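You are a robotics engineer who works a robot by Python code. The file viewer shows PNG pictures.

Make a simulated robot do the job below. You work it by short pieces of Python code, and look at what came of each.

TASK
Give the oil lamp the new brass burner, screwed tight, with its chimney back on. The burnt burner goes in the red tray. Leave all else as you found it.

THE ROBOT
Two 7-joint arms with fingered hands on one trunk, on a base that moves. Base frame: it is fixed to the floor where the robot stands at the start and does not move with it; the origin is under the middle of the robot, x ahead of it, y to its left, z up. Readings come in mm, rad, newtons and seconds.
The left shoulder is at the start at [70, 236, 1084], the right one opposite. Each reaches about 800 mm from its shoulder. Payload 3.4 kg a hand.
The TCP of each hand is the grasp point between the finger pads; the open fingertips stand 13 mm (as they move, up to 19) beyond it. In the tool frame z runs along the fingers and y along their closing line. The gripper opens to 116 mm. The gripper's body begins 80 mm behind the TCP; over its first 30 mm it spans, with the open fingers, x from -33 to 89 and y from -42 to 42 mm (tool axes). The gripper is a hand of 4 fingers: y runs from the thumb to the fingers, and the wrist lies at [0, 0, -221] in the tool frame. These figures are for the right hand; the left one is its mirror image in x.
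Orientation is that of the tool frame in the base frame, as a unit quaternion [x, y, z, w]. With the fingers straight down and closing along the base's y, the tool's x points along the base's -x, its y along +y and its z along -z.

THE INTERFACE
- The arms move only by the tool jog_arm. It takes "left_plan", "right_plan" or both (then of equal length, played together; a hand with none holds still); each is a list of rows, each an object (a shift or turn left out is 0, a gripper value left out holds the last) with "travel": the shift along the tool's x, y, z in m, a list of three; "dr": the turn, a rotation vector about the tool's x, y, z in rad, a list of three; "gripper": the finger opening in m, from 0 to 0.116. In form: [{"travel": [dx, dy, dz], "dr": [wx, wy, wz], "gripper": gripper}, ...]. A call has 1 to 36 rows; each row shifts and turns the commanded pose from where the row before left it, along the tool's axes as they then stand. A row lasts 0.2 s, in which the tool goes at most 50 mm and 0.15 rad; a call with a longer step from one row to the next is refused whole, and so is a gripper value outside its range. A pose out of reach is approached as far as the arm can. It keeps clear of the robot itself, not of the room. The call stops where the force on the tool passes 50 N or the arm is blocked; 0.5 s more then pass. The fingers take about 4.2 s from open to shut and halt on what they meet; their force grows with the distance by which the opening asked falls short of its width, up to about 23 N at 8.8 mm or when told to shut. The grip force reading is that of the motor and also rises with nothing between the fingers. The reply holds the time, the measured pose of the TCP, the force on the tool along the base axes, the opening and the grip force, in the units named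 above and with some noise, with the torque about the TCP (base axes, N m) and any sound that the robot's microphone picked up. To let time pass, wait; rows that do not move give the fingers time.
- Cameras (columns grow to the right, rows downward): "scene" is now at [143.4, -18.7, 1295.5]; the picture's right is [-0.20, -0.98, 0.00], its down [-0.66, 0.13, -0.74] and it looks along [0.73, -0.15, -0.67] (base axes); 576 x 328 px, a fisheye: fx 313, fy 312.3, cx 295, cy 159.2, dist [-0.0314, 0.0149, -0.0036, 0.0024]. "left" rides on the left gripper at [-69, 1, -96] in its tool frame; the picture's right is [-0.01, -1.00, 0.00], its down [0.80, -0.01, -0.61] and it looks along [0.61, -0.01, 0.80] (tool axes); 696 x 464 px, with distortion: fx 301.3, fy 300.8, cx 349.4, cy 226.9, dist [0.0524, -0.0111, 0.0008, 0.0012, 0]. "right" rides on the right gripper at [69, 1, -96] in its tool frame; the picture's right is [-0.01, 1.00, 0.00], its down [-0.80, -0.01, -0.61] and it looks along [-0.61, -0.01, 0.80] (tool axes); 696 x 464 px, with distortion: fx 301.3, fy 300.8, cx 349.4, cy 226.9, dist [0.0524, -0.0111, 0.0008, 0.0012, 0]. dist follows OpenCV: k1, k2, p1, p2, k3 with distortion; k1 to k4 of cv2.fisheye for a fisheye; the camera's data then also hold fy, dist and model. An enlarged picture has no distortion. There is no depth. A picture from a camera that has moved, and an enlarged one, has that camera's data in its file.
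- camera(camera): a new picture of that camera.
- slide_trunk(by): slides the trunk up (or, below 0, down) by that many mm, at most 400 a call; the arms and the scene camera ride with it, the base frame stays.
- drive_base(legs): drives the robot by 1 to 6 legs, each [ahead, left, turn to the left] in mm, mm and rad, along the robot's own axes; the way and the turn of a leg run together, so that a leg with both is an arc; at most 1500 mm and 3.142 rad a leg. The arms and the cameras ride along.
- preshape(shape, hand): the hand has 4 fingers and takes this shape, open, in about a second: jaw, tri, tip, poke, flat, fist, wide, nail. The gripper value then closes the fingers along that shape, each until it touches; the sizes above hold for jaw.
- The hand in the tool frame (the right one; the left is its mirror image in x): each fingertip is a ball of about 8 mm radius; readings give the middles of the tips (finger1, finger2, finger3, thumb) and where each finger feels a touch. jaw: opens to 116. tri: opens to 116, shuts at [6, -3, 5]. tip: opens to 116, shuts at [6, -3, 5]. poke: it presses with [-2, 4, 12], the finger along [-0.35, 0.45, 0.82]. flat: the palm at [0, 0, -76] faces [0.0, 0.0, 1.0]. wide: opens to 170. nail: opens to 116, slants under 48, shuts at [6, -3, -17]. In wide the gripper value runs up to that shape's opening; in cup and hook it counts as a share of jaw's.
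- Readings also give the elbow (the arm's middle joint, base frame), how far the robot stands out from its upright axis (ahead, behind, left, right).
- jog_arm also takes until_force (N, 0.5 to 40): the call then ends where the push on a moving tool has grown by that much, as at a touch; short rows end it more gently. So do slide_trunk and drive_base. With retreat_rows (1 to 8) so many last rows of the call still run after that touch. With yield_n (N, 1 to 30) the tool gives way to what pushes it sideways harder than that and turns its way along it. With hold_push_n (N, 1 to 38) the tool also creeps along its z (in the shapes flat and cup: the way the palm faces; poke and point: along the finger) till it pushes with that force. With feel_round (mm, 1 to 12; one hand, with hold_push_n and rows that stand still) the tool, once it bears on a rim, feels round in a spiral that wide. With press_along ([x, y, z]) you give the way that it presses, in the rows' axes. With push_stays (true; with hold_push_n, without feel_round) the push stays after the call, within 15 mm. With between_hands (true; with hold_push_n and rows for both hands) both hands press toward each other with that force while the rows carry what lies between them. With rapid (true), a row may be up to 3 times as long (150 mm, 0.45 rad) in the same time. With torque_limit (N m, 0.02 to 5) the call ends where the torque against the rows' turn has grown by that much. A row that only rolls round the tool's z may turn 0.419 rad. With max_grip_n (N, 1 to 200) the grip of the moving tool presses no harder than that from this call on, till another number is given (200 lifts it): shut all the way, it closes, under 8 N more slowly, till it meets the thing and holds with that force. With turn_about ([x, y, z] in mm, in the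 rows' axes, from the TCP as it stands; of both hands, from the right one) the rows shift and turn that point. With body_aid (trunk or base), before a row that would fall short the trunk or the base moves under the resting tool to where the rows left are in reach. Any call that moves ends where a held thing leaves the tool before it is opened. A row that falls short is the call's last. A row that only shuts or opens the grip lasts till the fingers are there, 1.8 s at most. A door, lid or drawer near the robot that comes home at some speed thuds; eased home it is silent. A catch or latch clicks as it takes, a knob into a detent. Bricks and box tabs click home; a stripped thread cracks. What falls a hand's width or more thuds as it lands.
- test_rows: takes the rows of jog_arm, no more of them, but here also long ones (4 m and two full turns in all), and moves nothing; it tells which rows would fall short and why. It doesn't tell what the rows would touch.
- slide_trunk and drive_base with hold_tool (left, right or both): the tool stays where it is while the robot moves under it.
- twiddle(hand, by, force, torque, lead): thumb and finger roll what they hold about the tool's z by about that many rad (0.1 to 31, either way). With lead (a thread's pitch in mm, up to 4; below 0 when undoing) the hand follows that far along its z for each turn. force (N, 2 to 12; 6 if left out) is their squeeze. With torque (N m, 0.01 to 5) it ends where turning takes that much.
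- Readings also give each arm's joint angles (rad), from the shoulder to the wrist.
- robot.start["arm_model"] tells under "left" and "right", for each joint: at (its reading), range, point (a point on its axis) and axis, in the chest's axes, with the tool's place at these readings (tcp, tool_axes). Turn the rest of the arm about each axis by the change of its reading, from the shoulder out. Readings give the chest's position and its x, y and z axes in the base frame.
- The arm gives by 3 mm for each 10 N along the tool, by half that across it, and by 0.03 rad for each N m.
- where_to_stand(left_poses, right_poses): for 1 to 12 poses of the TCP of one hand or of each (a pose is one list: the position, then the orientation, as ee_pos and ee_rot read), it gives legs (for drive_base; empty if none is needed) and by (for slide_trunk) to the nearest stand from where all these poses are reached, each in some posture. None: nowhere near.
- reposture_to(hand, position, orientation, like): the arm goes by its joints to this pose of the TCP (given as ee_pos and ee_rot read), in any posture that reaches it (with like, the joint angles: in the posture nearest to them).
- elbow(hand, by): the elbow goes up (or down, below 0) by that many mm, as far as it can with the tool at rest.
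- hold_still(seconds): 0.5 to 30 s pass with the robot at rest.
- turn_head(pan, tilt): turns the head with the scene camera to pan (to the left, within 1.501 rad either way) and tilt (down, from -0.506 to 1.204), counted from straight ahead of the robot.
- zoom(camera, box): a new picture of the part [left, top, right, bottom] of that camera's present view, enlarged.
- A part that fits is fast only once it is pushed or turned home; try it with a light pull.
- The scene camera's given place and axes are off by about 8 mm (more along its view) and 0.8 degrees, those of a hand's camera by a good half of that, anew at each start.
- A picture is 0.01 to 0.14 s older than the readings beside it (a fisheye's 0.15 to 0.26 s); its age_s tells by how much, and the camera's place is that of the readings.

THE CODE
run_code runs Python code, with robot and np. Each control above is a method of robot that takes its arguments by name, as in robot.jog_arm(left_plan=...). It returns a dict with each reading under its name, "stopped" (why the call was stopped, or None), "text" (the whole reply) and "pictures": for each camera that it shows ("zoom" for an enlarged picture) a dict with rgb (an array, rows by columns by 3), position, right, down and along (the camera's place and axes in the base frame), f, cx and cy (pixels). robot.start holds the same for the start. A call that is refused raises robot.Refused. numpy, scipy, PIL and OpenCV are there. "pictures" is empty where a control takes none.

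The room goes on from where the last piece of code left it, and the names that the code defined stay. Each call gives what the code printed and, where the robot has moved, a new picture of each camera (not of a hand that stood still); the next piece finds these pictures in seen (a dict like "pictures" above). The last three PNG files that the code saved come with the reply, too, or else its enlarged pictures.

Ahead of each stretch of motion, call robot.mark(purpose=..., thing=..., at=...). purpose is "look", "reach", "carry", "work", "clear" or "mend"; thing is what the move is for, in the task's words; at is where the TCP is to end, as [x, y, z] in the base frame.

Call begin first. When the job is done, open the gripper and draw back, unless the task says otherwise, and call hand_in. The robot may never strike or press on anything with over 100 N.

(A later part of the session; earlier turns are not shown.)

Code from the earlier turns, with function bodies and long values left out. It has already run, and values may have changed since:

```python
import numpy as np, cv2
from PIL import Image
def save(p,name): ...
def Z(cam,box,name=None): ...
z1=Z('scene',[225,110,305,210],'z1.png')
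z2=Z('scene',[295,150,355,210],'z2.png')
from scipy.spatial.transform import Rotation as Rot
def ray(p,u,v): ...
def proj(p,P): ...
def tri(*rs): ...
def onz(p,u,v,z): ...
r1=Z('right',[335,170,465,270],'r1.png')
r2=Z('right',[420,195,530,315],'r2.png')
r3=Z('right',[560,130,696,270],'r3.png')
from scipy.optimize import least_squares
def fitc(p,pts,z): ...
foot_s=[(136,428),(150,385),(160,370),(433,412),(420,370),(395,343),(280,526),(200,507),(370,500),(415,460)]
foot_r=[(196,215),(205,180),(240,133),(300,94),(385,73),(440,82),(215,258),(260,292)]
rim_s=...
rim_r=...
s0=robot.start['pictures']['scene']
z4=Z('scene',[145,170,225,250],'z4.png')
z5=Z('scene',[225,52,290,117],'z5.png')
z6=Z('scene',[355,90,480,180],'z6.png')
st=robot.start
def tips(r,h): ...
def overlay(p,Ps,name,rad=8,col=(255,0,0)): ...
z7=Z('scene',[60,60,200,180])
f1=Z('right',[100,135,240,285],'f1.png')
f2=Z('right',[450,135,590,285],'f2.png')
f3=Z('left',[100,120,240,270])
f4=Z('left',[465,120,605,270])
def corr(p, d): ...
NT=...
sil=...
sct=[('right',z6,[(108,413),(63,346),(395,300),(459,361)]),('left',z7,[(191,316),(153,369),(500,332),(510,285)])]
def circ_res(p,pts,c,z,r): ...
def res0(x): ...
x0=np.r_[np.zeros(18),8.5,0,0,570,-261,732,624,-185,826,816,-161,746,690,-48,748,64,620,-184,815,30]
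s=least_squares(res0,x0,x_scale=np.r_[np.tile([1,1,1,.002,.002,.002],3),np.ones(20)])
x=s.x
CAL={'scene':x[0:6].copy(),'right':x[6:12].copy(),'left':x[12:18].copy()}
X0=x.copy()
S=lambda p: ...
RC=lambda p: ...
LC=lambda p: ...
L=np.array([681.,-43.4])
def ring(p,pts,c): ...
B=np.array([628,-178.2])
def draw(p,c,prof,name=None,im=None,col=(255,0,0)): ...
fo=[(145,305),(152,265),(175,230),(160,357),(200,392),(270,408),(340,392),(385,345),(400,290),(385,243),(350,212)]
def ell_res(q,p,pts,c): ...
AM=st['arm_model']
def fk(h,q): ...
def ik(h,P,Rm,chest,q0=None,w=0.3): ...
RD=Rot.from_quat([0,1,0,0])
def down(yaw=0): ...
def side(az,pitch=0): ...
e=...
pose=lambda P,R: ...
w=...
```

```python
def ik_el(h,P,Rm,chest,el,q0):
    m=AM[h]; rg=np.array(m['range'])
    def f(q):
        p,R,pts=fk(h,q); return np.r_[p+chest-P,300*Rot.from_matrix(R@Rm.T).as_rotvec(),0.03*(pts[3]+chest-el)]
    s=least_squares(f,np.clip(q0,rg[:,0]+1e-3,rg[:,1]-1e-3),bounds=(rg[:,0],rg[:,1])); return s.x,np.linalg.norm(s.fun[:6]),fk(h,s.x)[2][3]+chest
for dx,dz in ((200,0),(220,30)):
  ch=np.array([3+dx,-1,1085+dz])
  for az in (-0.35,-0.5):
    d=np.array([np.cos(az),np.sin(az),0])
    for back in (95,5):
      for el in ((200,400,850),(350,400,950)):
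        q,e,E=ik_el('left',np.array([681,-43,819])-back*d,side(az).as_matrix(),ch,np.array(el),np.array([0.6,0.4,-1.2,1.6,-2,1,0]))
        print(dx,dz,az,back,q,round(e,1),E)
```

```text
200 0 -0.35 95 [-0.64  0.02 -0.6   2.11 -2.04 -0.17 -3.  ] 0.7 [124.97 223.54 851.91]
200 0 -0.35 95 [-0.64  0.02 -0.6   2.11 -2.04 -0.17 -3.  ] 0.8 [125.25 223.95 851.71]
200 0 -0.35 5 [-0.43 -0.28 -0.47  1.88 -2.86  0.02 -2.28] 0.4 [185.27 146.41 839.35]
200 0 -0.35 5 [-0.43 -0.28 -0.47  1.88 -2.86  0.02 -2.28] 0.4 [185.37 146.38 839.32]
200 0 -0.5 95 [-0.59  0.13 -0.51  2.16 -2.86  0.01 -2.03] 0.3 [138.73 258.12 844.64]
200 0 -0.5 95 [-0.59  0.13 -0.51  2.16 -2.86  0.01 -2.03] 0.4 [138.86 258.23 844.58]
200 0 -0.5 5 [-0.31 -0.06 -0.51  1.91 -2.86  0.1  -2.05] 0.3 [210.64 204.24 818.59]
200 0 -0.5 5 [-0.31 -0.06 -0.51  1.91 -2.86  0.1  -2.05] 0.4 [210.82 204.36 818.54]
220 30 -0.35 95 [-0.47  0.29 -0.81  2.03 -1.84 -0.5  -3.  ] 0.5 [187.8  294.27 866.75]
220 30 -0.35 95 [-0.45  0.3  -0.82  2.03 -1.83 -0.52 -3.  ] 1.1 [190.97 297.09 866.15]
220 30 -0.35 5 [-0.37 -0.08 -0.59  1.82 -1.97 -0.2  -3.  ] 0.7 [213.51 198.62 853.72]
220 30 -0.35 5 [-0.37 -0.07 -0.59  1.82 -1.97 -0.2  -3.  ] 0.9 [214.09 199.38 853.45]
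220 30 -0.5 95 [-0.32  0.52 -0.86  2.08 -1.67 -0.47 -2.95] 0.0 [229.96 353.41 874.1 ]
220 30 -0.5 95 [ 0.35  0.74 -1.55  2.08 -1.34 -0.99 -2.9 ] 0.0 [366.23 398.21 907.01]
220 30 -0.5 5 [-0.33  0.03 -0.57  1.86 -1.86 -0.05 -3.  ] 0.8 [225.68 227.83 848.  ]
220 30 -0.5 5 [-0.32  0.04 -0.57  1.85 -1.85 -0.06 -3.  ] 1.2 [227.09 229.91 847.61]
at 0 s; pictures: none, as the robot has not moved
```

```python
from scipy.spatial.transform import Slerp
def rows_from(poses,grips=None):
    # poses: list of (P mm, Rotation); the first is where the hand stands
    out=[]
    for i in range(1,len(poses)):
        P0,R0=poses[i-1]; P1,R1=poses[i]
        row={'travel':[float(v) for v in R0.inv().apply(np.array(P1)-np.array(P0))/1000],'dr':[float(v) for v in (R0.inv()*R1).as_rotvec()]}
        if grips is not None and grips[i-1] is not None: row['gripper']=float(grips[i-1])/1000
        out.append(row)
    return out
def line(P0,R0,P1,R1,n,ease=False):
    sl=Slerp([0,1],Rot.concatenate([R0,R1])); ks=np.linspace(0,1,n+1)
    if ease: ks=ks*ks*(3-2*ks)
    return [(np.array(P0)*(1-k)+np.array(P1)*k,sl(k)) for k in ks]
def cur(r,h): return np.array(r[h+'_ee_pos'],float),Rot.from_quat(r[h+'_ee_rot'])
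az=-0.45; dL=np.array([np.cos(az),np.sin(az),0])
Ppre=np.array([681-220,-43,819])-95*dL; print(Ppre)
t=robot.test_rows(left_plan=rows_from(line(*cur(st,'left'),Ppre,side(az),14))); print(t['text'])
ch=np.array([3,-1,1085.]); qs=np.array(AM['left']['at'])
for seed,el in (([0.35,0.74,-1.55,2.08,-1.34,-1,-2.9],(150,400,900)),([0,0.6,-1.2,2.08,1.6,0.7,0.2],(60,380,850)),([0.35,0.74,-1.55,2.08,1.8,1,0.2],(150,400,900))):
    q,e,E=ik_el('left',Ppre,side(az).as_matrix(),ch,np.array(el),np.array(seed)); print(q,e,E)
    print(np.array([fk('left',qs+(q-qs)*k)[0]+ch for k in np.linspace(0,1,7)]))
```

```text
[375.46  -1.68 819.  ]
left hand would fall short: row 8, 9, 10, 11, 12, 13, 14 (row 8: joint 4 at its end (1 is at the shoulder); short by 14.0 mm and 0.07 rad; another posture of the arm reaches the last pose; with body_aid the robot looks for a place from which the rows are in reach)
left fingertips at the last pose, as now bent (base frame): [[408.0, 56.0, 839.0], [408.0, 56.0, 801.0], [351.0, -63.0, 800.0], [351.0, -63.0, 838.0]]
[ 0.48  0.71 -1.67  2.18 -1.21 -1.15 -3.  ] 0.06743772436303247 [171.24 392.55 883.45]
[[ 473.7   129.1  1095.5 ]
 [ 496.66   34.17  989.18]
 [ 483.52  -49.41  917.53]
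 [ 455.57 -103.64  882.  ]
 [ 430.5  -114.99  867.66]
 [ 409.71  -78.88  851.42]
 [ 375.46   -1.64  818.98]]
[-0.09  0.63 -1.12  2.18  1.74  0.75  0.01] 0.0050402609340810456 [ 61.85 375.8  848.8 ]
[[ 473.7   129.1  1095.5 ]
 [ 367.89   41.74 1020.33]
 [ 285.49    0.17 1051.01]
 [ 299.13    1.17 1105.12]
 [ 379.45   18.79 1083.28]
 [ 428.41   22.77  963.29]
 [ 375.46   -1.67  819.  ]]
[ 0.41  0.72 -1.6   2.18  1.91  1.1   0.12] 0.022175498423132118 [158.8  393.29 878.22]
[[ 473.7   129.1  1095.5 ]
 [ 364.99   62.24 1023.07]
 [ 275.63   28.89 1045.95]
 [ 274.56   22.73 1101.8 ]
 [ 350.54   25.79 1097.  ]
 [ 415.48   20.16  986.44]
 [ 375.46   -1.66  819.  ]]
at 0 s; pictures: scene
```

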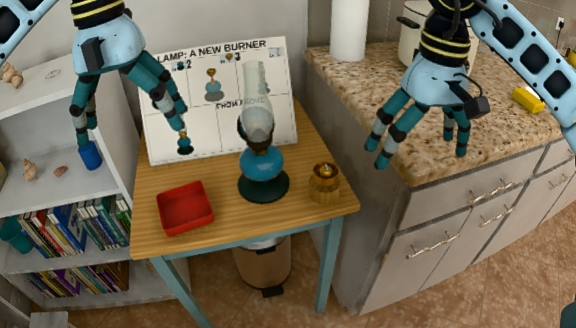

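```python
def show(r,hs=('left','right')):
    print('stopped:',r['stopped'],'t',r.get('time_s'))
    for h in hs:
        if h+'_ee_pos' in r:
            print(h,'pos',r[h+'_ee_pos'],'rot',r[h+'_ee_rot'],'F',r[h+'_ft_force'],'T',r[h+'_torque'],'open',r[h+'_opening'],'grip',r[h+'_grip_force'],'q',r[h+'_joint angles'])
Pp=np.array([375.,-2,835])
robot.mark(purpose='reach',thing='oil lamp',at=[float(v) for v in Pp])
try:
    r=robot.reposture_to(hand='left',position=[float(v) for v in Pp],orientation=[float(v) for v in side(az).as_quat()],like=[-0.09,0.63,-1.12,2.18,1.74,0.75,0.01])
    print(r['text']); last=r
except robot.Refused as e: print('refused',e)
```

```text
time_s: 4.2
left_ee_pos: [375.2, -1.9, 835.0]
left_ee_rot: [0.158, 0.689, -0.157, 0.69]
left_ft_force: [0.6, -0.4, -0.5]
left_torque: [-0.01, 0.02, -0.02]
left_opening: 116.0
left_grip_force: 0.1
left_shape: jaw
left_fingertips: [[-19.0, 65.7, 5.8], [19.8, 65.7, 5.0], [18.5, -66.3, 5.1], [-19.1, -65.8, 4.5]]
left_joint angles: [-0.117, 0.625, -1.086, 2.238, 1.792, 0.738, -0.077]
left_elbow: [56.9, 378.1, 846.1]
right_ee_pos: [430.1, -245.3, 1028.3]
right_ee_rot: [0.0, 1.0, 0.0, -0.002]
right_ft_force: [-0.2, 0.0, 0.2]
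right_torque: [0.03, -0.02, 0.02]
right_opening: 116.0
right_grip_force: 0.1
right_shape: jaw
right_fingertips: [[19.1, 66.2, 4.8], [-18.8, 66.9, 4.9], [-18.3, -66.5, 4.5], [18.7, -65.8, 4.4]]
right_joint angles: [1.695, 0.972, -1.192, 1.84, -1.36, 2.011, 2.499]
right_elbow: [242.2, -448.3, 1114.9]
trunk travel left (down, up): [-591.0, 349.0]
robot x, y, heading: [0.9, 0.8, 0.003]
stands out: [481.0, 263.0, 446.0, 520.0]
chest position: [1.9, -0.2, 1084.8]
chest axes: [[1.0, 0.0, -0.0017], [0.0, 1.0, 0.0006], [0.0017, -0.0006, 1.0]]
head pan, tilt: [-0.199, 0.731]
at 4 s; pictures: scene, left
```

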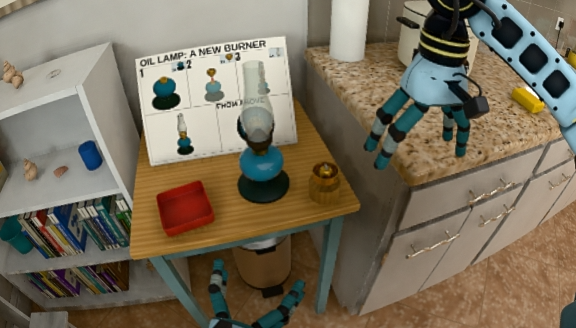

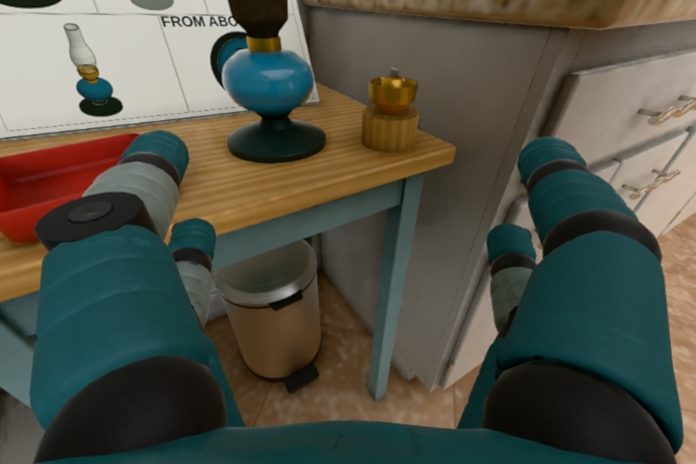

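```python
l1=Z('left',[205,0,345,170],'l1.png'); l2=Z('left',[345,60,465,170],'l2.png'); c2=Z('scene',[130,35,260,170],'c2.png')
rA=last; lA=seen['left']; sA=seen['scene']
P,R=cur(last,'left'); print(l1['position'],P+R.apply([-69,1,-96]), R.inv().apply(l1['position']-P), R.inv().apply(l1['along']))
P,R=cur(st,'left'); print(R.inv().apply(f3['position']-P))
print(sA['position'],s0['position'],np.round(sA['along'],4).tolist(),np.round(s0['along'],4).tolist())
```

```text
[289.   40.9 906.4] [289.04  40.61 903.9 ] [-71.5    1.25 -96.16] [ 0.61 -0.01  0.79]
[-70.91   0.7  -96.54]
[ 141.9  -18.8 1295.5] [ 143.4  -18.7 1295.5] [0.728, -0.1466, -0.6697] [0.7272, -0.1467, -0.6705]
at 4 s; pictures: l1.png, l2.png, c2.png
```

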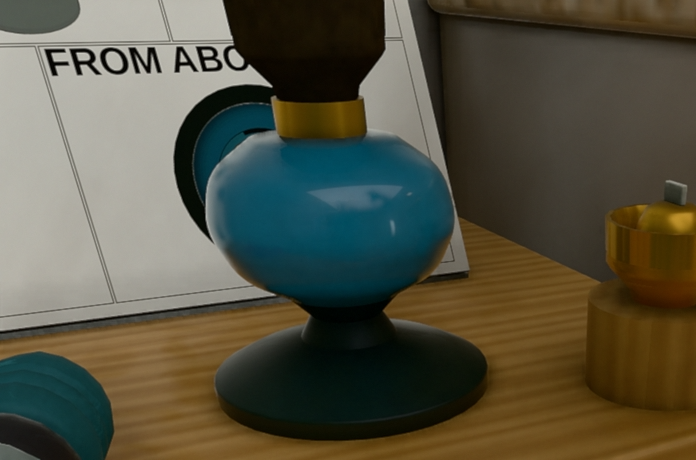

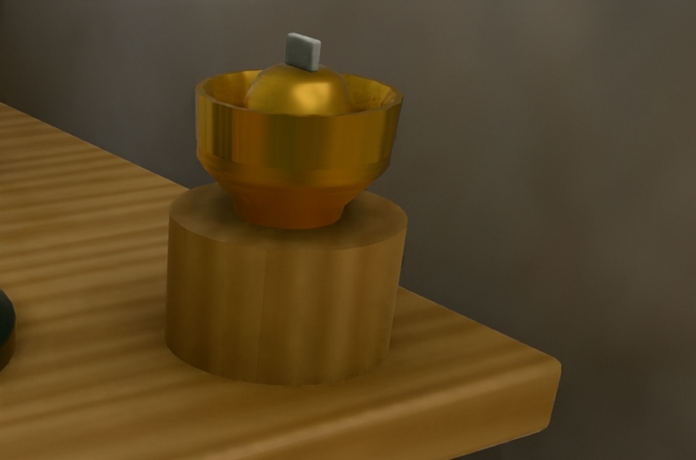

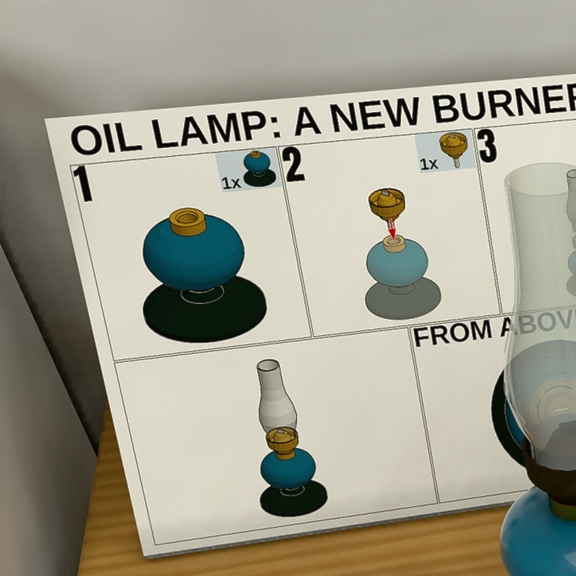

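```python
rim_l=[(195,90),(205,79),(245,71),(360,76),(395,88),(404,99),(385,110),(330,116),(270,113),(215,103)]
foot_l=[(215,383),(230,405),(280,420),(345,424),(420,412),(470,390),(487,366)]
col_l=[(271,96),(295,101),(320,102),(345,101),(364,97)]; col_s=[(221,226),(235,238),(266,243),(297,235),(311,219)]
fount_l=[(205,205),(213,170),(240,143),(420,150),(445,178),(455,212),(447,250),(420,280),(215,250),(250,283)]
fount_s=[(145,305),(152,265),(175,230),(160,357),(200,392),(270,408),(340,392),(385,345),(400,290),(385,243),(350,212)]
TT=np.linspace(0,2*np.pi,721)
def cres(p,pts,c,z,r):
    # distance (mm) of each pixel's ray from a level circle
    C=np.stack([c[0]+r*np.cos(TT),c[1]+r*np.sin(TT),np.full_like(TT,z)],1); uv=proj(p,C); out=[]
    sc=((np.r_[c,z]-p['position'])@p['along'])/p['f']
    for u,v in pts:
        i=np.argmin(np.hypot(uv[:-1,0]-u,uv[:-1,1]-v)); t=uv[i+1]-uv[i-1 if i else -2]; t/=np.linalg.norm(t); w=np.array([u,v])-uv[i]
        out.append((t[0]*w[1]-t[1]*w[0])*sc)
    return out
def res1(x):
    out=list(res0(x[:38])); Lc=lambda p:corr(p,x[12:18]); Sc=lambda p:corr(p,x[0:6])
    for k,(p,u,v) in enumerate([(l2,561,364),(l2,303,37),(l1,468,270)]):
        o,d=ray(Lc(p),u,v); out+=list(np.cross(x[21+3*k:24+3*k]-o,d)/(1.5 if k==0 else 0.7))
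    fo=x[30:34]; ri=x[34:38]
    out+=cres(Lc(l2),rim_l,ri[:2],ri[2],ri[3])+cres(Lc(l1),foot_l,fo[:2],fo[2],fo[3])
    out+=cres(Lc(l1),col_l,fo[:2],x[38],x[39])+cres(Sc(z1),col_s,fo[:2],x[38],x[39])
    out+=ell_res(x[40:43],Lc(l1),fount_l,fo[:2])+ell_res(x[40:43],Sc(z1),fount_s,fo[:2])
    return np.array(out)
s=least_squares(res1,np.r_[X0,862,18,819,51,37],x_scale=np.r_[np.tile([1,1,1,.002,.002,.002],3),np.ones(25)]); x=s.x
print(s.cost); print('scene',x[:3],np.degrees(x[3:6]));print('right',x[6:9],np.degrees(x[9:12]));print('left',x[12:15],np.degrees(x[15:18]));print(x[18:21]);print(x[21:30].reshape(3,3),'foot',x[30:34],'rim',x[34:38],'collar',x[38:40],'fount',x[40:43])
CAL={'scene':x[0:6].copy(),'right':x[6:12].copy(),'left':x[12:18].copy()}; X1=x.copy()
L=x[30:32].copy(); B=x[34:36].copy()
def ring(p,pts,c,z0=800,r0=30):
    s=least_squares(lambda q:cres(p,pts,c,q[0],q[1]),[z0,r0]); return s.x,round(np.abs(s.fun).max(),2)
print('block top',ring(LC(l2),[(168,212),(190,233),(240,246),(300,249),(370,243),(408,221)],B,781,36))
print('block bot',ring(LC(l2),[(166,345),(195,368),(250,382),(310,384),(365,374),(389,356)],B,747,36))
def prof(p,pts,c):
    for u,v in pts:
        o,d=ray(p,u,v); t=((c-o[:2])@d[:2])/(d[:2]@d[:2]); P=o+t*d; print((u,v),'z',round(P[2],1),'r',round(float(np.cross(np.r_[d[:2]/np.linalg.norm(d[:2]),0],np.r_[P[:2]-c,0])[2]),1))
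prof(LC(l2),[(195,92),(197,152),(205,168),(232,200),(236,215),(404,100),(388,165),(346,205),(340,218)],B)
prof(LC(l1),[(226,0),(232,45),(274,88),(384,0),(385,45),(358,88)],L)
print('pedal',onz(LC(lA),305,385,20),'leg',onz(LC(lA),378,398,0),'cab',onz(LC(lA),440,388,100))
```

```text
38.8707229892665
scene [-3.26  5.65 14.76] [ 1.04 -0.33 -0.2 ]
right [ 3.84 -1.87 -1.8 ] [ 0.39  0.22 -0.2 ]
left [-1.05  3.32  6.06] [-0.43 -0.03 -0.38]
[ 7.77  0.68 -0.1 ]
[[ 570.46 -251.43  740.56]
 [ 625.39 -178.19  828.29]
 [ 822.3  -155.01  745.71]] foot [681.83 -43.05 749.18  62.74] rim [ 626.17 -178.32  814.51   29.59] collar [858.97  18.26] fount [815.72  51.63  35.62]
block top (array([781.2 ,  36.25]), np.float64(0.61))
block bot (array([741.53,  36.82]), np.float64(0.78))
(195, 92) z 813.5 r 29.2
(197, 152) z 797.2 r 27.8
(205, 168) z 792.7 r 25.2
(232, 200) z 783.6 r 16.5
(236, 215) z 779.2 r 15.0
(404, 100) z 814.0 r -30.2
(388, 165) z 796.2 r -28.3
(346, 205) z 784.0 r -17.6
(340, 218) z 780.1 r -16.3
(226, 0) z 889.6 r 27.7
(232, 45) z 876.0 r 28.5
(274, 88) z 862.0 r 15.8
(384, 0) z 890.0 r -29.6
(385, 45) z 875.9 r -28.4
(358, 88) z 861.7 r -16.3
pedal [708.72 -32.6   20.  ] leg [ 598.57 -207.1     0.  ] cab [ 519.12 -334.88  100.  ]
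at 4 s; pictures: none, as the robot has not moved
```

```python
robot.mark(purpose='reach',thing='oil lamp',at=[595.,-2.,835.])
r=robot.drive_base(legs=[[220,0,0]]); last=r; print(r['text'])
```

```text
time_s: 6.4
left_ee_pos: [598.4, -4.2, 835.6]
left_ee_rot: [0.159, 0.689, -0.158, 0.689]
left_ft_force: [0.6, 0.4, -0.7]
left_torque: [-0.04, -0.06, 0.0]
left_opening: 116.0
left_grip_force: 0.1
left_shape: jaw
left_fingertips: [[-19.0, 65.7, 5.8], [19.8, 65.7, 5.0], [18.5, -66.3, 5.1], [-19.1, -65.8, 4.5]]
left_joint angles: [-0.117, 0.625, -1.086, 2.238, 1.791, 0.738, -0.075]
left_elbow: [283.0, 375.7, 846.8]
right_ee_pos: [652.6, -248.7, 1027.9]
right_ee_rot: [0.002, 1.0, 0.0, -0.002]
right_ft_force: [0.7, 0.7, -0.1]
right_torque: [0.02, 0.0, -0.02]
right_opening: 116.0
right_grip_force: 0.0
right_shape: jaw
right_fingertips: [[19.1, 66.2, 4.8], [-18.8, 66.9, 4.9], [-18.3, -66.5, 4.5], [18.7, -65.8, 4.4]]
right_joint angles: [1.695, 0.972, -1.194, 1.84, -1.36, 2.011, 2.499]
right_elbow: [465.7, -447.3, 1116.5]
trunk travel left (down, up): [-590.0, 350.0]
robot x, y, heading: [223.1, -4.7, -0.006]
stands out: [482.0, 263.0, 446.0, 520.0]
chest position: [225.2, -1.2, 1084.7]
chest axes: [[1.0, -0.0041, -0.0024], [0.0041, 1.0, 0.0006], [0.0024, -0.0006, 1.0]]
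head pan, tilt: [-0.199, 0.731]
at 6 s; pictures: scene, right, left
```

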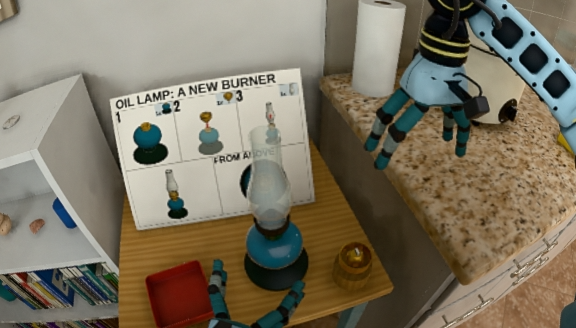

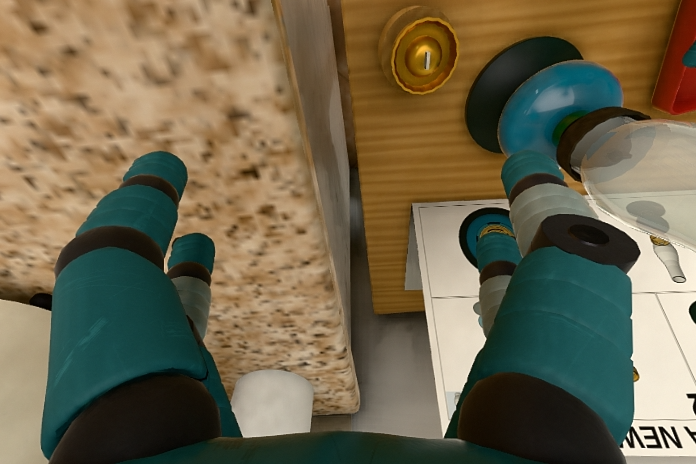

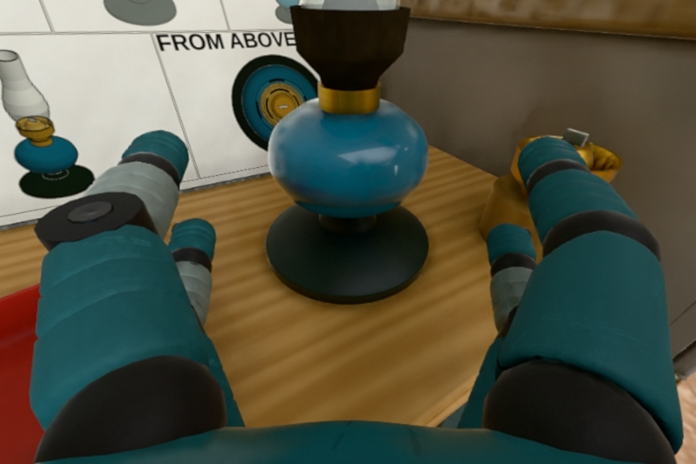

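```python
rB=last
lB=Z('left',[200,0,500,310]); sB=Z('scene',[205,115,385,295]); rB1=Z('right',[370,0,696,220])
lamp_prof=[(749.2,62.7),(815.7,51.6),(859,18.3),(892.3,29.6),(1053,20.8)]
nb_prof=[(814.5,29.6),(781.2,36.3),(741.3,36.3)]
for p,C,n in ((lB,LC,'a.png'),(sB,S,'b.png'),(rB1,RC,'c.png')):
    im=draw(C(p),L,lamp_prof); draw(C(p),B,nb_prof,n,im)
```

```text
at 6 s; pictures: a.png, b.png, c.png
```

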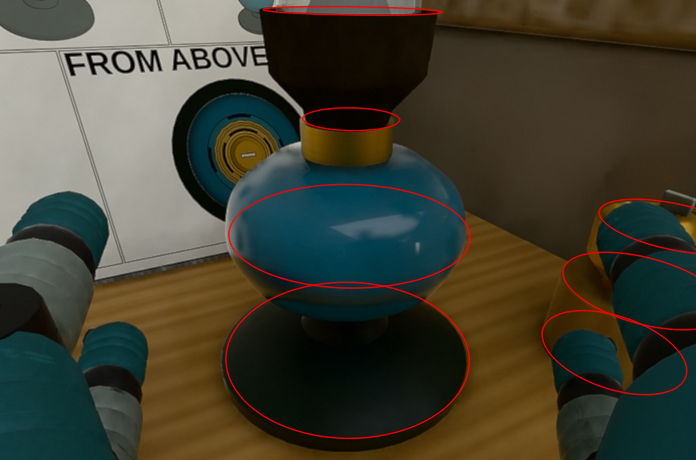

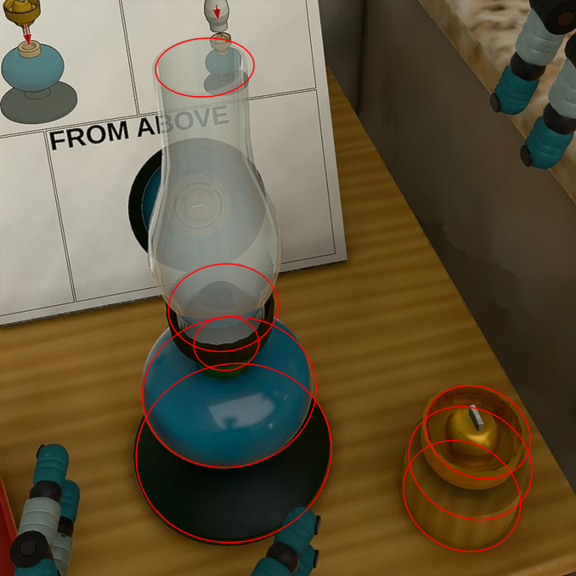

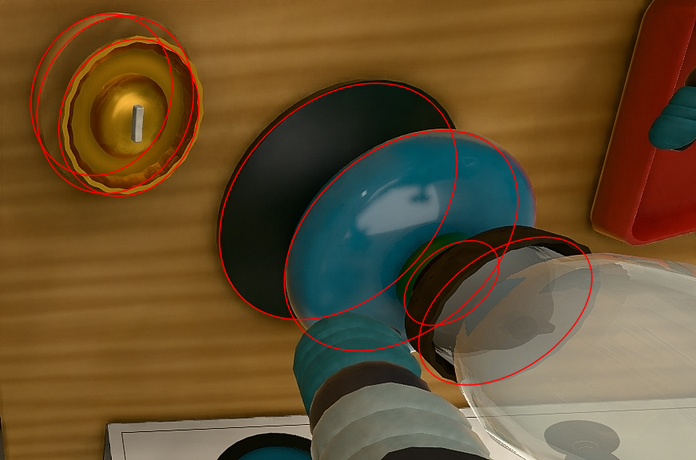

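```python
L=np.array([681.5,-41.7])
def path(pts,R0,R1,n,rad=40,rs=(0,1)):
    # polyline with rounded corners, eased in and out
    pts=[np.array(p,float) for p in pts]; D=[pts[0]]
    for i in range(1,len(pts)-1):
        a,b,c=pts[i-1],pts[i],pts[i+1]; la,lc=np.linalg.norm(b-a),np.linalg.norm(c-b)
        rr=rad[i-1] if hasattr(rad,'__len__') else rad
        ra=min(rr,la*(1 if i==1 else .5)); rc=min(rr,lc*(1 if i==len(pts)-2 else .5))
        p0=b+(a-b)/la*ra; p2=b+(c-b)/lc*rc
        D+=[(1-t)**2*p0+2*t*(1-t)*b+t*t*p2 for t in np.linspace(0,1,15)]
    D.append(pts[-1]); D=np.array(D); s=np.r_[0,np.cumsum(np.linalg.norm(np.diff(D,axis=0),axis=1)+1e-9)]
    k=np.linspace(0,1,n+1); k=0.75*k*k*(3-2*k)+0.25*k
    rv=(R0.inv()*R1).as_rotvec() if isinstance(R1,Rot) else np.array(R1)
    return [(np.array([np.interp(u*s[-1],s,D[:,j]) for j in range(3)]),R0*Rot.from_rotvec(rv*np.clip((u-rs[0])/(rs[1]-rs[0]),0,1))) for u in k]
PL,RL=cur(last,'left'); PR,RR=cur(last,'right')
Lhold=np.r_[L,816]-5*dL
n=13
lp=path([PL,Lhold-45*dL,Lhold],RL,side(az),n)
over=np.r_[L,1085]
rp=path([PR,[660,-195,1088],over],RR,down(0),n,rad=40)
lrows=rows_from(lp); rrows=rows_from(rp,list(np.linspace(116,58,n+1)[1:]))
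t=robot.test_rows(left_plan=lrows,right_plan=rrows); print(t['text'])
if 'fall short' not in t['text'] or 'no row' in t['text']:
    robot.mark(purpose='reach',thing='oil lamp (left hand) and chimney (right hand)',at=[float(v) for v in over])
    last=robot.jog_arm(left_plan=lrows,right_plan=rrows); show(last)
```

```text
every row is in reach
left fingertips at the last pose, as now bent (base frame): [[710.0, 18.0, 835.0], [710.0, 18.0, 797.0], [653.0, -100.0, 797.0], [652.0, -100.0, 835.0]]
right fingertips at the last pose, as now bent (base frame): [[661.0, 25.0, 1081.0], [699.0, 25.0, 1081.0], [699.0, -107.0, 1081.0], [661.0, -107.0, 1081.0]]
stopped: None t 10.1
left pos [678.2, -38.3, 815.1] rot [0.159, 0.688, -0.159, 0.69] F [0.8, -1.0, -0.1] T [0.0, 0.0, -0.02] open 116.0 grip 0.0 q [0.077, 0.422, -1.04, 1.958, 1.915, 0.639, -0.087]
right pos [680.4, -40.8, 1085.6] rot [0.002, 1.0, 0.0, -0.001] F [0.0, 0.2, 0.8] T [-0.01, -0.01, -0.02] open 57.7 grip 0.1 q [2.192, 0.291, -1.705, 1.349, -1.0, 1.749, 2.641]
at 10 s; pictures: scene, right, left
```

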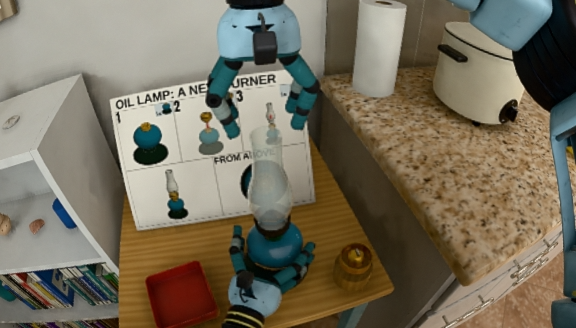

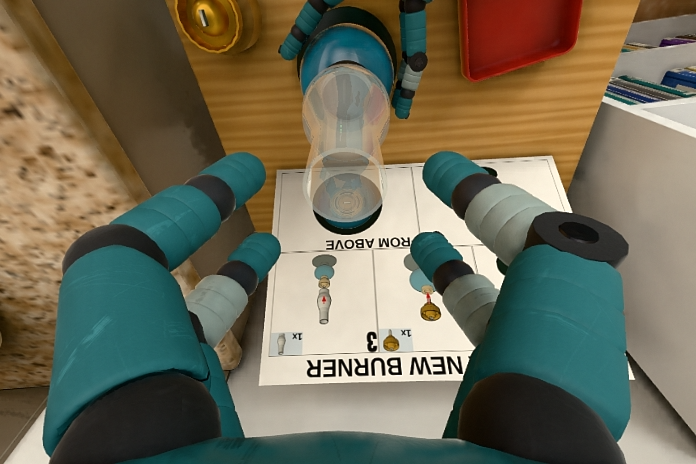

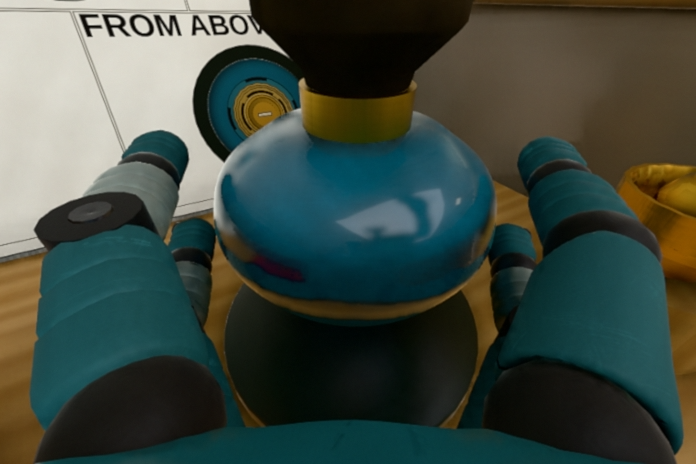

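```python
rC=last
rz=Z('right',[270,100,420,250]); lz=seen['left']; sz=Z('scene',[215,100,325,210])
draw(RC(rz),L,[(1052,20.8)],'a.png'); draw(LC(lz),L,[(749.2,62.7),(815.7,51.6),(859,18.3),(847,18.3)],'b.png'); draw(S(sz),L,[(1052,20.8)],'c.png')
fl=[(214,215),(220,170),(245,140),(285,115),(430,117),(465,145),(490,180),(496,215),(488,252),(460,288),(410,313),(355,322),(300,313),(250,288),(222,250)]
e=least_squares(lambda q:ell_res([q[2],51.6,35.6],LC(lz),fl,q[:2]),[*L,816]); print(e.x,np.abs(e.fun).max())
```

```text
[684.02 -42.98 813.06] 0.687418235116164
at 10 s; pictures: a.png, b.png, c.png
```

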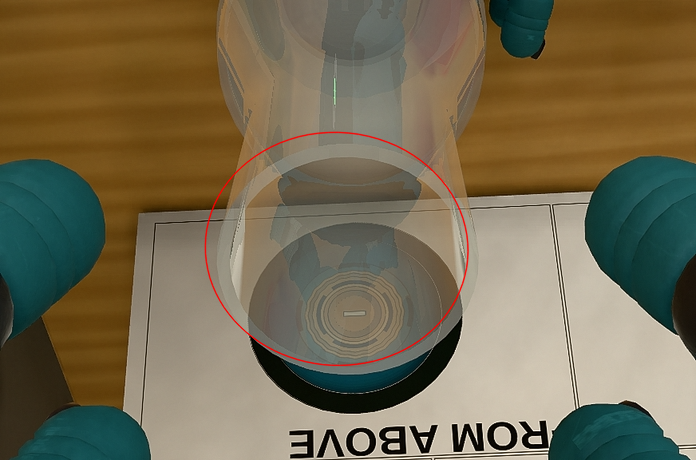

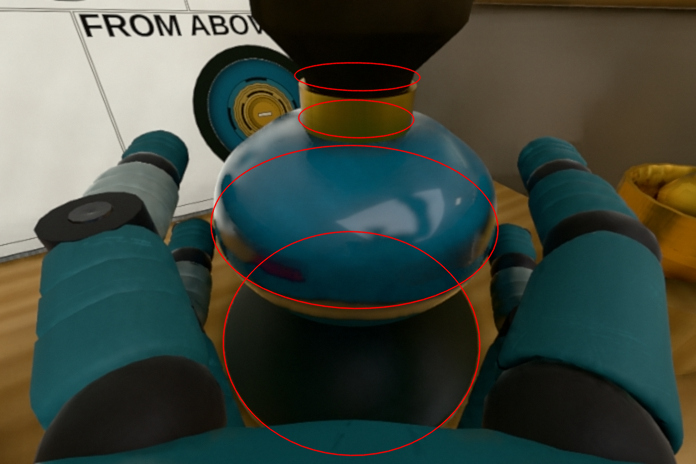

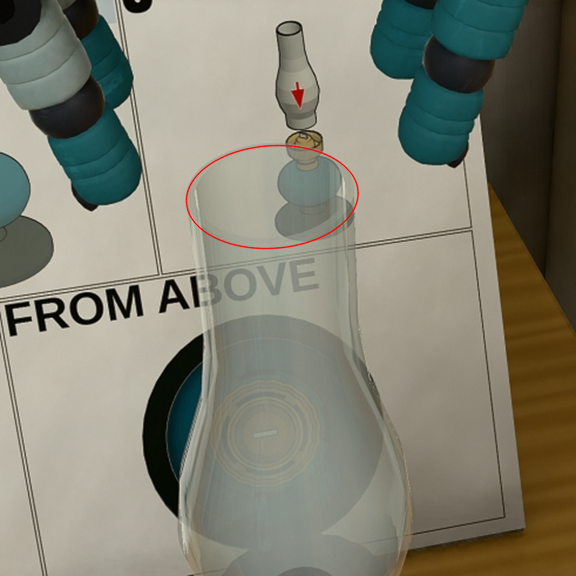

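```python
PL,RL=cur(last,'left'); PR,RR=cur(last,'right')
Cg=np.array([683.2,-40.4,1030.])
n=8
lp=path([PL,PL+[0,-1.3,-1.2]],RL,RL,2); lp+= [lp[-1]]*(n-2)
rp=path([PR,Cg],RR,RR,n)
robot.mark(purpose='reach',thing='oil lamp (left hand) and chimney (right hand)',at=[float(v) for v in Cg])
last=robot.jog_arm(left_plan=rows_from(lp,list(np.linspace(116,72,n+1)[1:])),right_plan=rows_from(rp)); print(last['text'])
```

```text
time_s: 12.2
left_ee_pos: [677.4, -39.9, 814.7]
left_ee_rot: [0.162, 0.687, -0.159, 0.69]
left_ft_force: [-0.2, -1.8, -0.6]
left_torque: [0.05, -0.04, -0.13]
left_opening: 86.6
left_grip_force: 22.8
left_shape: jaw
left_fingertips: [[-19.5, 52.9, 5.0], [19.5, 49.7, 4.5], [19.5, -49.8, 5.4], [-19.4, -50.3, 5.0]]
left_touch: [[-17.3, 49.5, 4.2], [16.2, 44.3, 2.8], [16.0, -44.4, 5.2], [-17.4, -46.6, 5.4]]
left_joint angles: [0.079, 0.419, -1.042, 1.95, 1.906, 0.634, -0.08]
left_elbow: [328.6, 323.5, 825.3]
right_ee_pos: [684.0, -41.6, 1029.3]
right_ee_rot: [0.002, 1.0, 0.0, -0.001]
right_ft_force: [-0.5, 0.3, -0.7]
right_torque: [-0.02, 0.0, 0.02]
right_opening: 57.7
right_grip_force: 0.1
right_shape: jaw
right_fingertips: [[19.1, 36.3, 5.2], [-19.7, 37.1, 5.5], [-19.0, -36.9, 4.9], [18.7, -35.9, 4.4]]
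right_joint angles: [2.119, 0.332, -1.752, 1.471, -1.061, 1.632, 2.677]
right_elbow: [521.3, -299.8, 1220.2]
left joints allow a turn about the tool's z of: [3.84, -4.538]
right joints allow a turn about the tool's z of: [0.349, -5.76]
trunk travel left (down, up): [-590.0, 350.0]
robot x, y, heading: [223.1, -4.7, -0.006]
stands out: [509.0, 263.0, 393.0, 366.0]
chest position: [225.2, -0.6, 1084.4]
chest axes: [[1.0, -0.0041, -0.0023], [0.0041, 1.0, 0.0001], [0.0023, -0.0001, 1.0]]
head pan, tilt: [-0.199, 0.731]
at 12 s; pictures: scene, right, left
```

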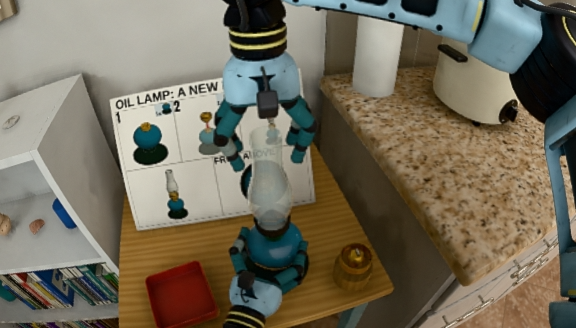

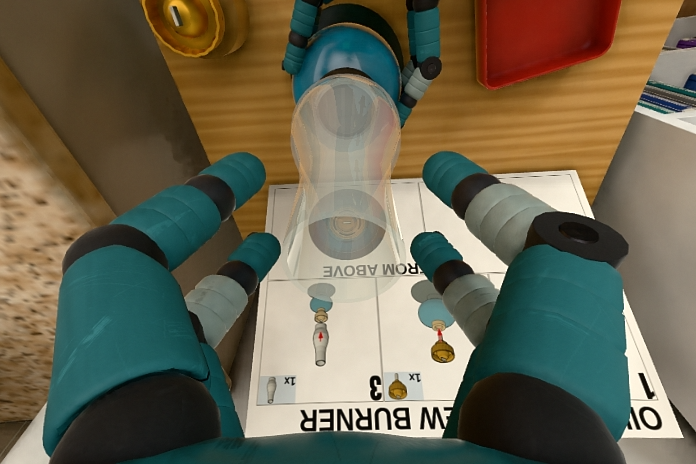

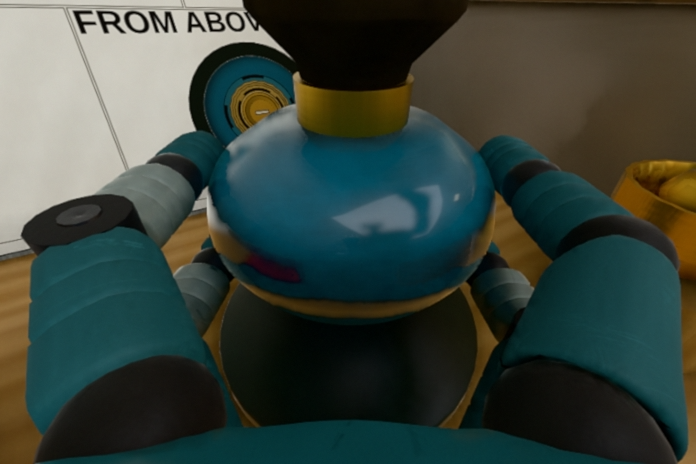

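```python
robot.mark(purpose='reach',thing='chimney',at=[float(v) for v in Cg])
last=robot.jog_arm(right_plan=[{'gripper':0.012},{},{}],max_grip_n=14); print(last['text'])
```

```text
time_s: 13.5
left_ee_pos: [677.5, -39.8, 814.7]
left_ee_rot: [0.161, 0.688, -0.16, 0.689]
left_ft_force: [-0.2, -1.1, 0.3]
left_mean force: [-0.43, -0.48, 0.15]
left_torque: [0.02, -0.06, -0.1]
left_opening: 86.6
left_grip_force: 23.1
left_shape: jaw
left_fingertips: [[-19.5, 52.9, 5.0], [19.5, 49.7, 4.5], [19.5, -49.8, 5.4], [-19.4, -50.3, 5.0]]
left_touch: [[-16.6, 49.6, 3.8], [15.7, 45.4, 2.0], [16.2, -44.9, 5.2], [-18.0, -47.3, 6.2]]
left_joint angles: [0.079, 0.419, -1.042, 1.95, 1.906, 0.634, -0.08]
left_elbow: [328.6, 323.5, 825.3]
right_ee_pos: [683.9, -41.6, 1028.9]
right_ee_rot: [0.002, 1.0, 0.0, -0.001]
right_ft_force: [0.5, -0.4, -0.7]
right_mean force: [-0.18, 0.19, 0.06]
right_torque: [0.02, -0.01, 0.01]
right_opening: 23.3
right_grip_force: 9.7
right_shape: jaw
right_fingertips: [[18.8, 17.5, 3.3], [-19.0, 17.2, 4.7], [-19.3, -16.3, 3.6], [18.3, -17.3, 3.7]]
right_touch: [[13.8, 14.2, 4.1], [-14.7, 13.9, 4.8], [-14.4, -13.9, 4.2], [14.2, -12.9, 4.3]]
right_joint angles: [2.117, 0.333, -1.752, 1.471, -1.061, 1.632, 2.679]
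right_elbow: [526.5, -301.4, 1218.7]
right joints allow a turn about the tool's z of: [0.349, -5.76]
trunk travel left (down, up): [-590.0, 350.0]
robot x, y, heading: [223.1, -4.7, -0.006]
stands out: [509.0, 263.0, 393.0, 366.0]
chest position: [225.3, -0.6, 1084.4]
chest axes: [[1.0, -0.0041, -0.0024], [0.0041, 1.0, 0.0001], [0.0024, -0.0001, 1.0]]
head pan, tilt: [-0.199, 0.731]
at 14 s; pictures: scene, right
```

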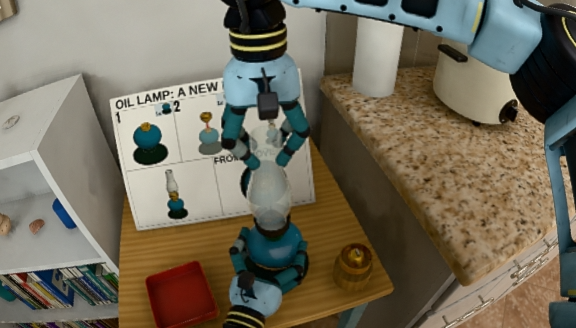

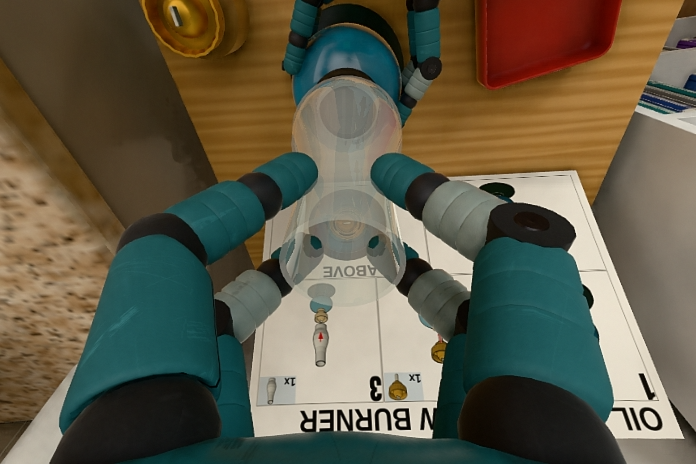

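```python
rG=last; gpic=seen['right']; sG=Z('scene',[215,110,335,260])
PR,RR=cur(last,'right'); Cgrip=PR.copy()
up=PR+[0,0,46]
robot.mark(purpose='carry',thing='chimney',at=[float(v) for v in up])
last=robot.jog_arm(right_plan=rows_from(path([PR,up],RR,RR,8)),until_force=8); print(last['text'])
sU=Z('scene',[205,60,345,260],'a.png')
```

```text
time_s: 16.0
left_ee_pos: [677.5, -39.8, 814.7]
left_ee_rot: [0.16, 0.688, -0.159, 0.69]
left_ft_force: [0.5, -0.8, 0.0]
left_torque: [0.04, -0.03, -0.11]
left_opening: 86.6
left_grip_force: 23.1
left_shape: jaw
left_fingertips: [[-19.5, 52.9, 5.0], [19.5, 49.7, 4.5], [19.5, -49.8, 5.4], [-19.4, -50.3, 5.0]]
left_touch: [[-17.2, 48.3, 4.3], [15.5, 45.6, 3.8], [16.4, -43.9, 4.6], [-17.2, -47.2, 6.0]]
left_joint angles: [0.079, 0.419, -1.042, 1.95, 1.906, 0.634, -0.08]
left_elbow: [328.6, 323.5, 825.3]
right_ee_pos: [683.2, -40.3, 1077.0]
right_ee_rot: [0.002, 1.0, 0.0, -0.001]
right_ft_force: [-0.4, -0.1, 0.1]
right_torque: [0.0, 0.02, 0.02]
right_opening: 22.1
right_grip_force: 14.3
right_shape: jaw
right_fingertips: [[18.8, 17.5, 3.3], [-19.1, 15.8, 2.8], [-19.3, -16.3, 3.6], [18.8, -16.6, 3.6]]
right_touch: [[14.9, 13.3, 4.2], [-15.0, 13.3, 3.7], [-15.0, -13.5, 2.7], [15.6, -13.1, 3.7]]
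right_joint angles: [2.175, 0.288, -1.707, 1.353, -1.014, 1.737, 2.642]
right_elbow: [518.7, -289.7, 1237.9]
right joints allow a turn about the tool's z of: [0.698, -5.76]
trunk travel left (down, up): [-590.0, 350.0]
robot x, y, heading: [223.1, -4.7, -0.006]
stands out: [509.0, 263.0, 393.0, 354.0]
chest position: [225.3, -0.6, 1084.4]
chest axes: [[1.0, -0.0041, -0.0024], [0.0041, 1.0, 0.0001], [0.0024, -0.0001, 1.0]]
head pan, tilt: [-0.199, 0.731]
at 16 s; pictures: scene, right, a.png
```

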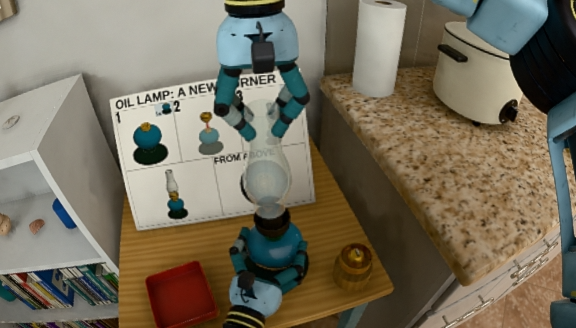

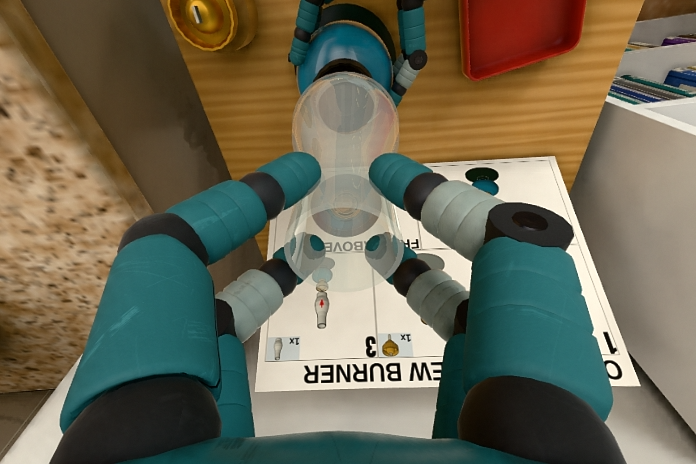

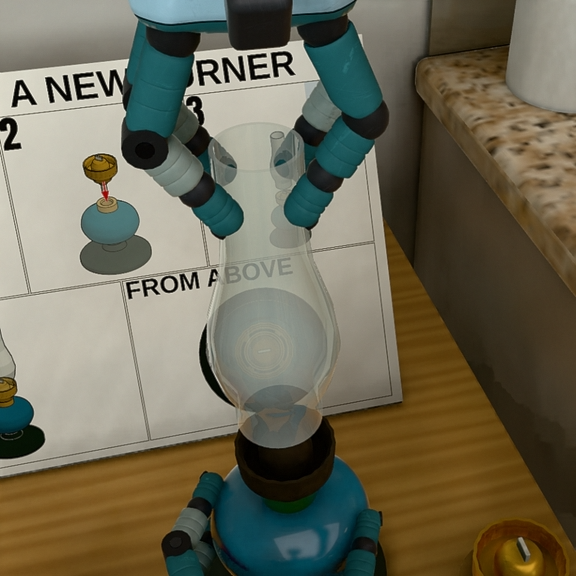

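```python
rU=last
ru=Z('right',[255,50,435,320]); su1=Z('scene',[230,165,310,245]); su2=Z('scene',[222,85,302,165])
save(ru,'a.png'); save(su1,'b.png'); save(su2,'c.png')
```

```text
at 16 s; pictures: a.png, b.png, c.png
```

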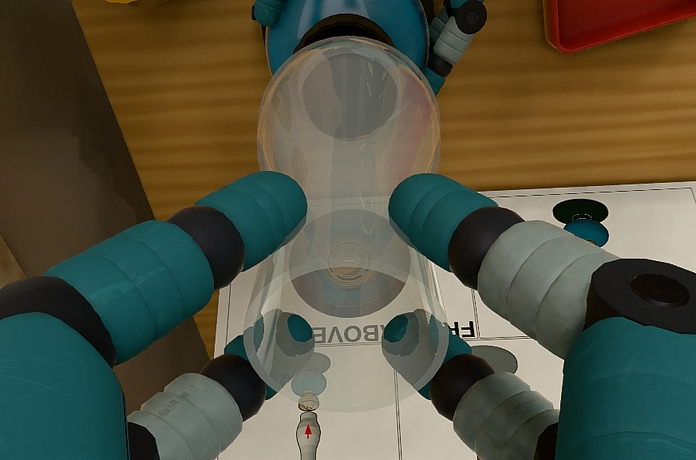

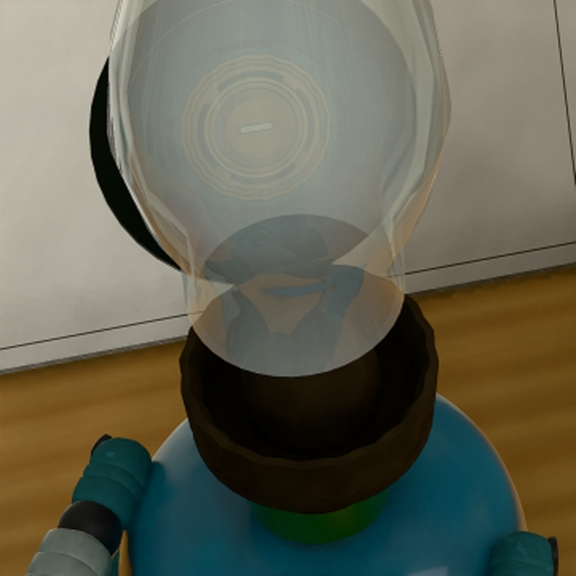

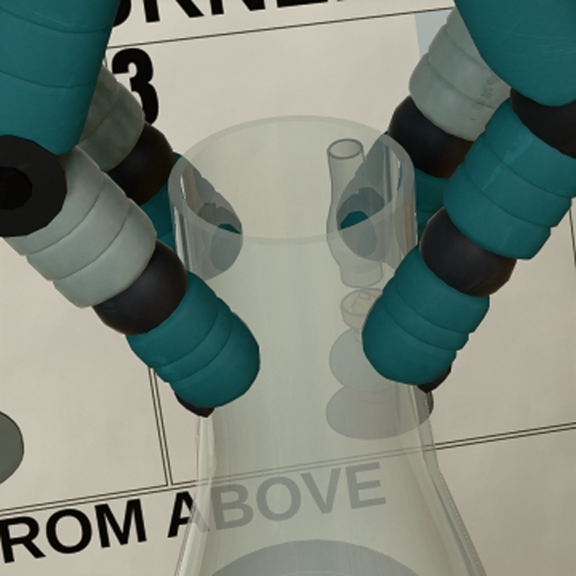

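```python
def ring2(obs,x0):
    s=least_squares(lambda q:sum([cres(p,pts,q[:2],q[2],q[3]) for p,pts in obs],[]),x0); return s.x,round(np.abs(s.fun).max(),2)
print('top',ring2([(RC(ru),[(244,345),(255,295),(290,270),(347,260),(405,272),(440,300),(448,340),(430,380),(390,405),(347,412),(300,403),(262,378)]),(S(su2),[(168,192),(190,145),(235,122),(290,115),(350,123),(395,143),(414,178),(400,213),(355,238),(295,245),(230,238),(185,217)])],[683,-40,1095,21]))
print('bot',ring2([(RC(ru),[(301,92),(312,125),(348,140),(385,125),(397,92),(383,62),(348,48),(315,62)]),(S(su1),[(189,305),(200,345),(240,370),(295,377),(350,366),(390,335),(405,295),(385,245),(345,220),(300,214),(250,224),(205,258)])],[683,-40,920,25]))
print('top before',ring2([(RC(rz),[(217,260),(235,200),(285,157),(347,143),(410,157),(460,200),(478,260),(462,322),(410,362),(347,375),(285,362),(235,320)]),(S(sz),[(186,200),(205,165),(268,144),(325,154),(354,188),(335,225),(275,246),(215,236)])],[683,-40,1052,21]))
print('old rim',ring(S(su1),[(181,378),(192,415),(225,448),(280,468),(335,466),(390,443),(428,402),(439,362),(425,315)],np.array([683,-41.]),892,30))
print(fitc(S(su1),[(181,378),(192,415),(225,448),(280,468),(335,466),(390,443),(428,402),(439,362),(425,315)],891.5))
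```

```text
top (array([ 684.48,  -38.44, 1091.65,   21.08]), np.float64(1.6))
bot (array([684.28, -39.58, 914.39,  23.14]), np.float64(2.18))
top before (array([ 684.09,  -40.47, 1050.77,   21.05]), np.float64(1.61))
old rim (array([892.33,  29.55]), np.float64(1.25))
(array([683.23, -41.97,  29.41]), np.float64(0.08974819906548248))
at 16 s; pictures: none, as the robot has not moved
```

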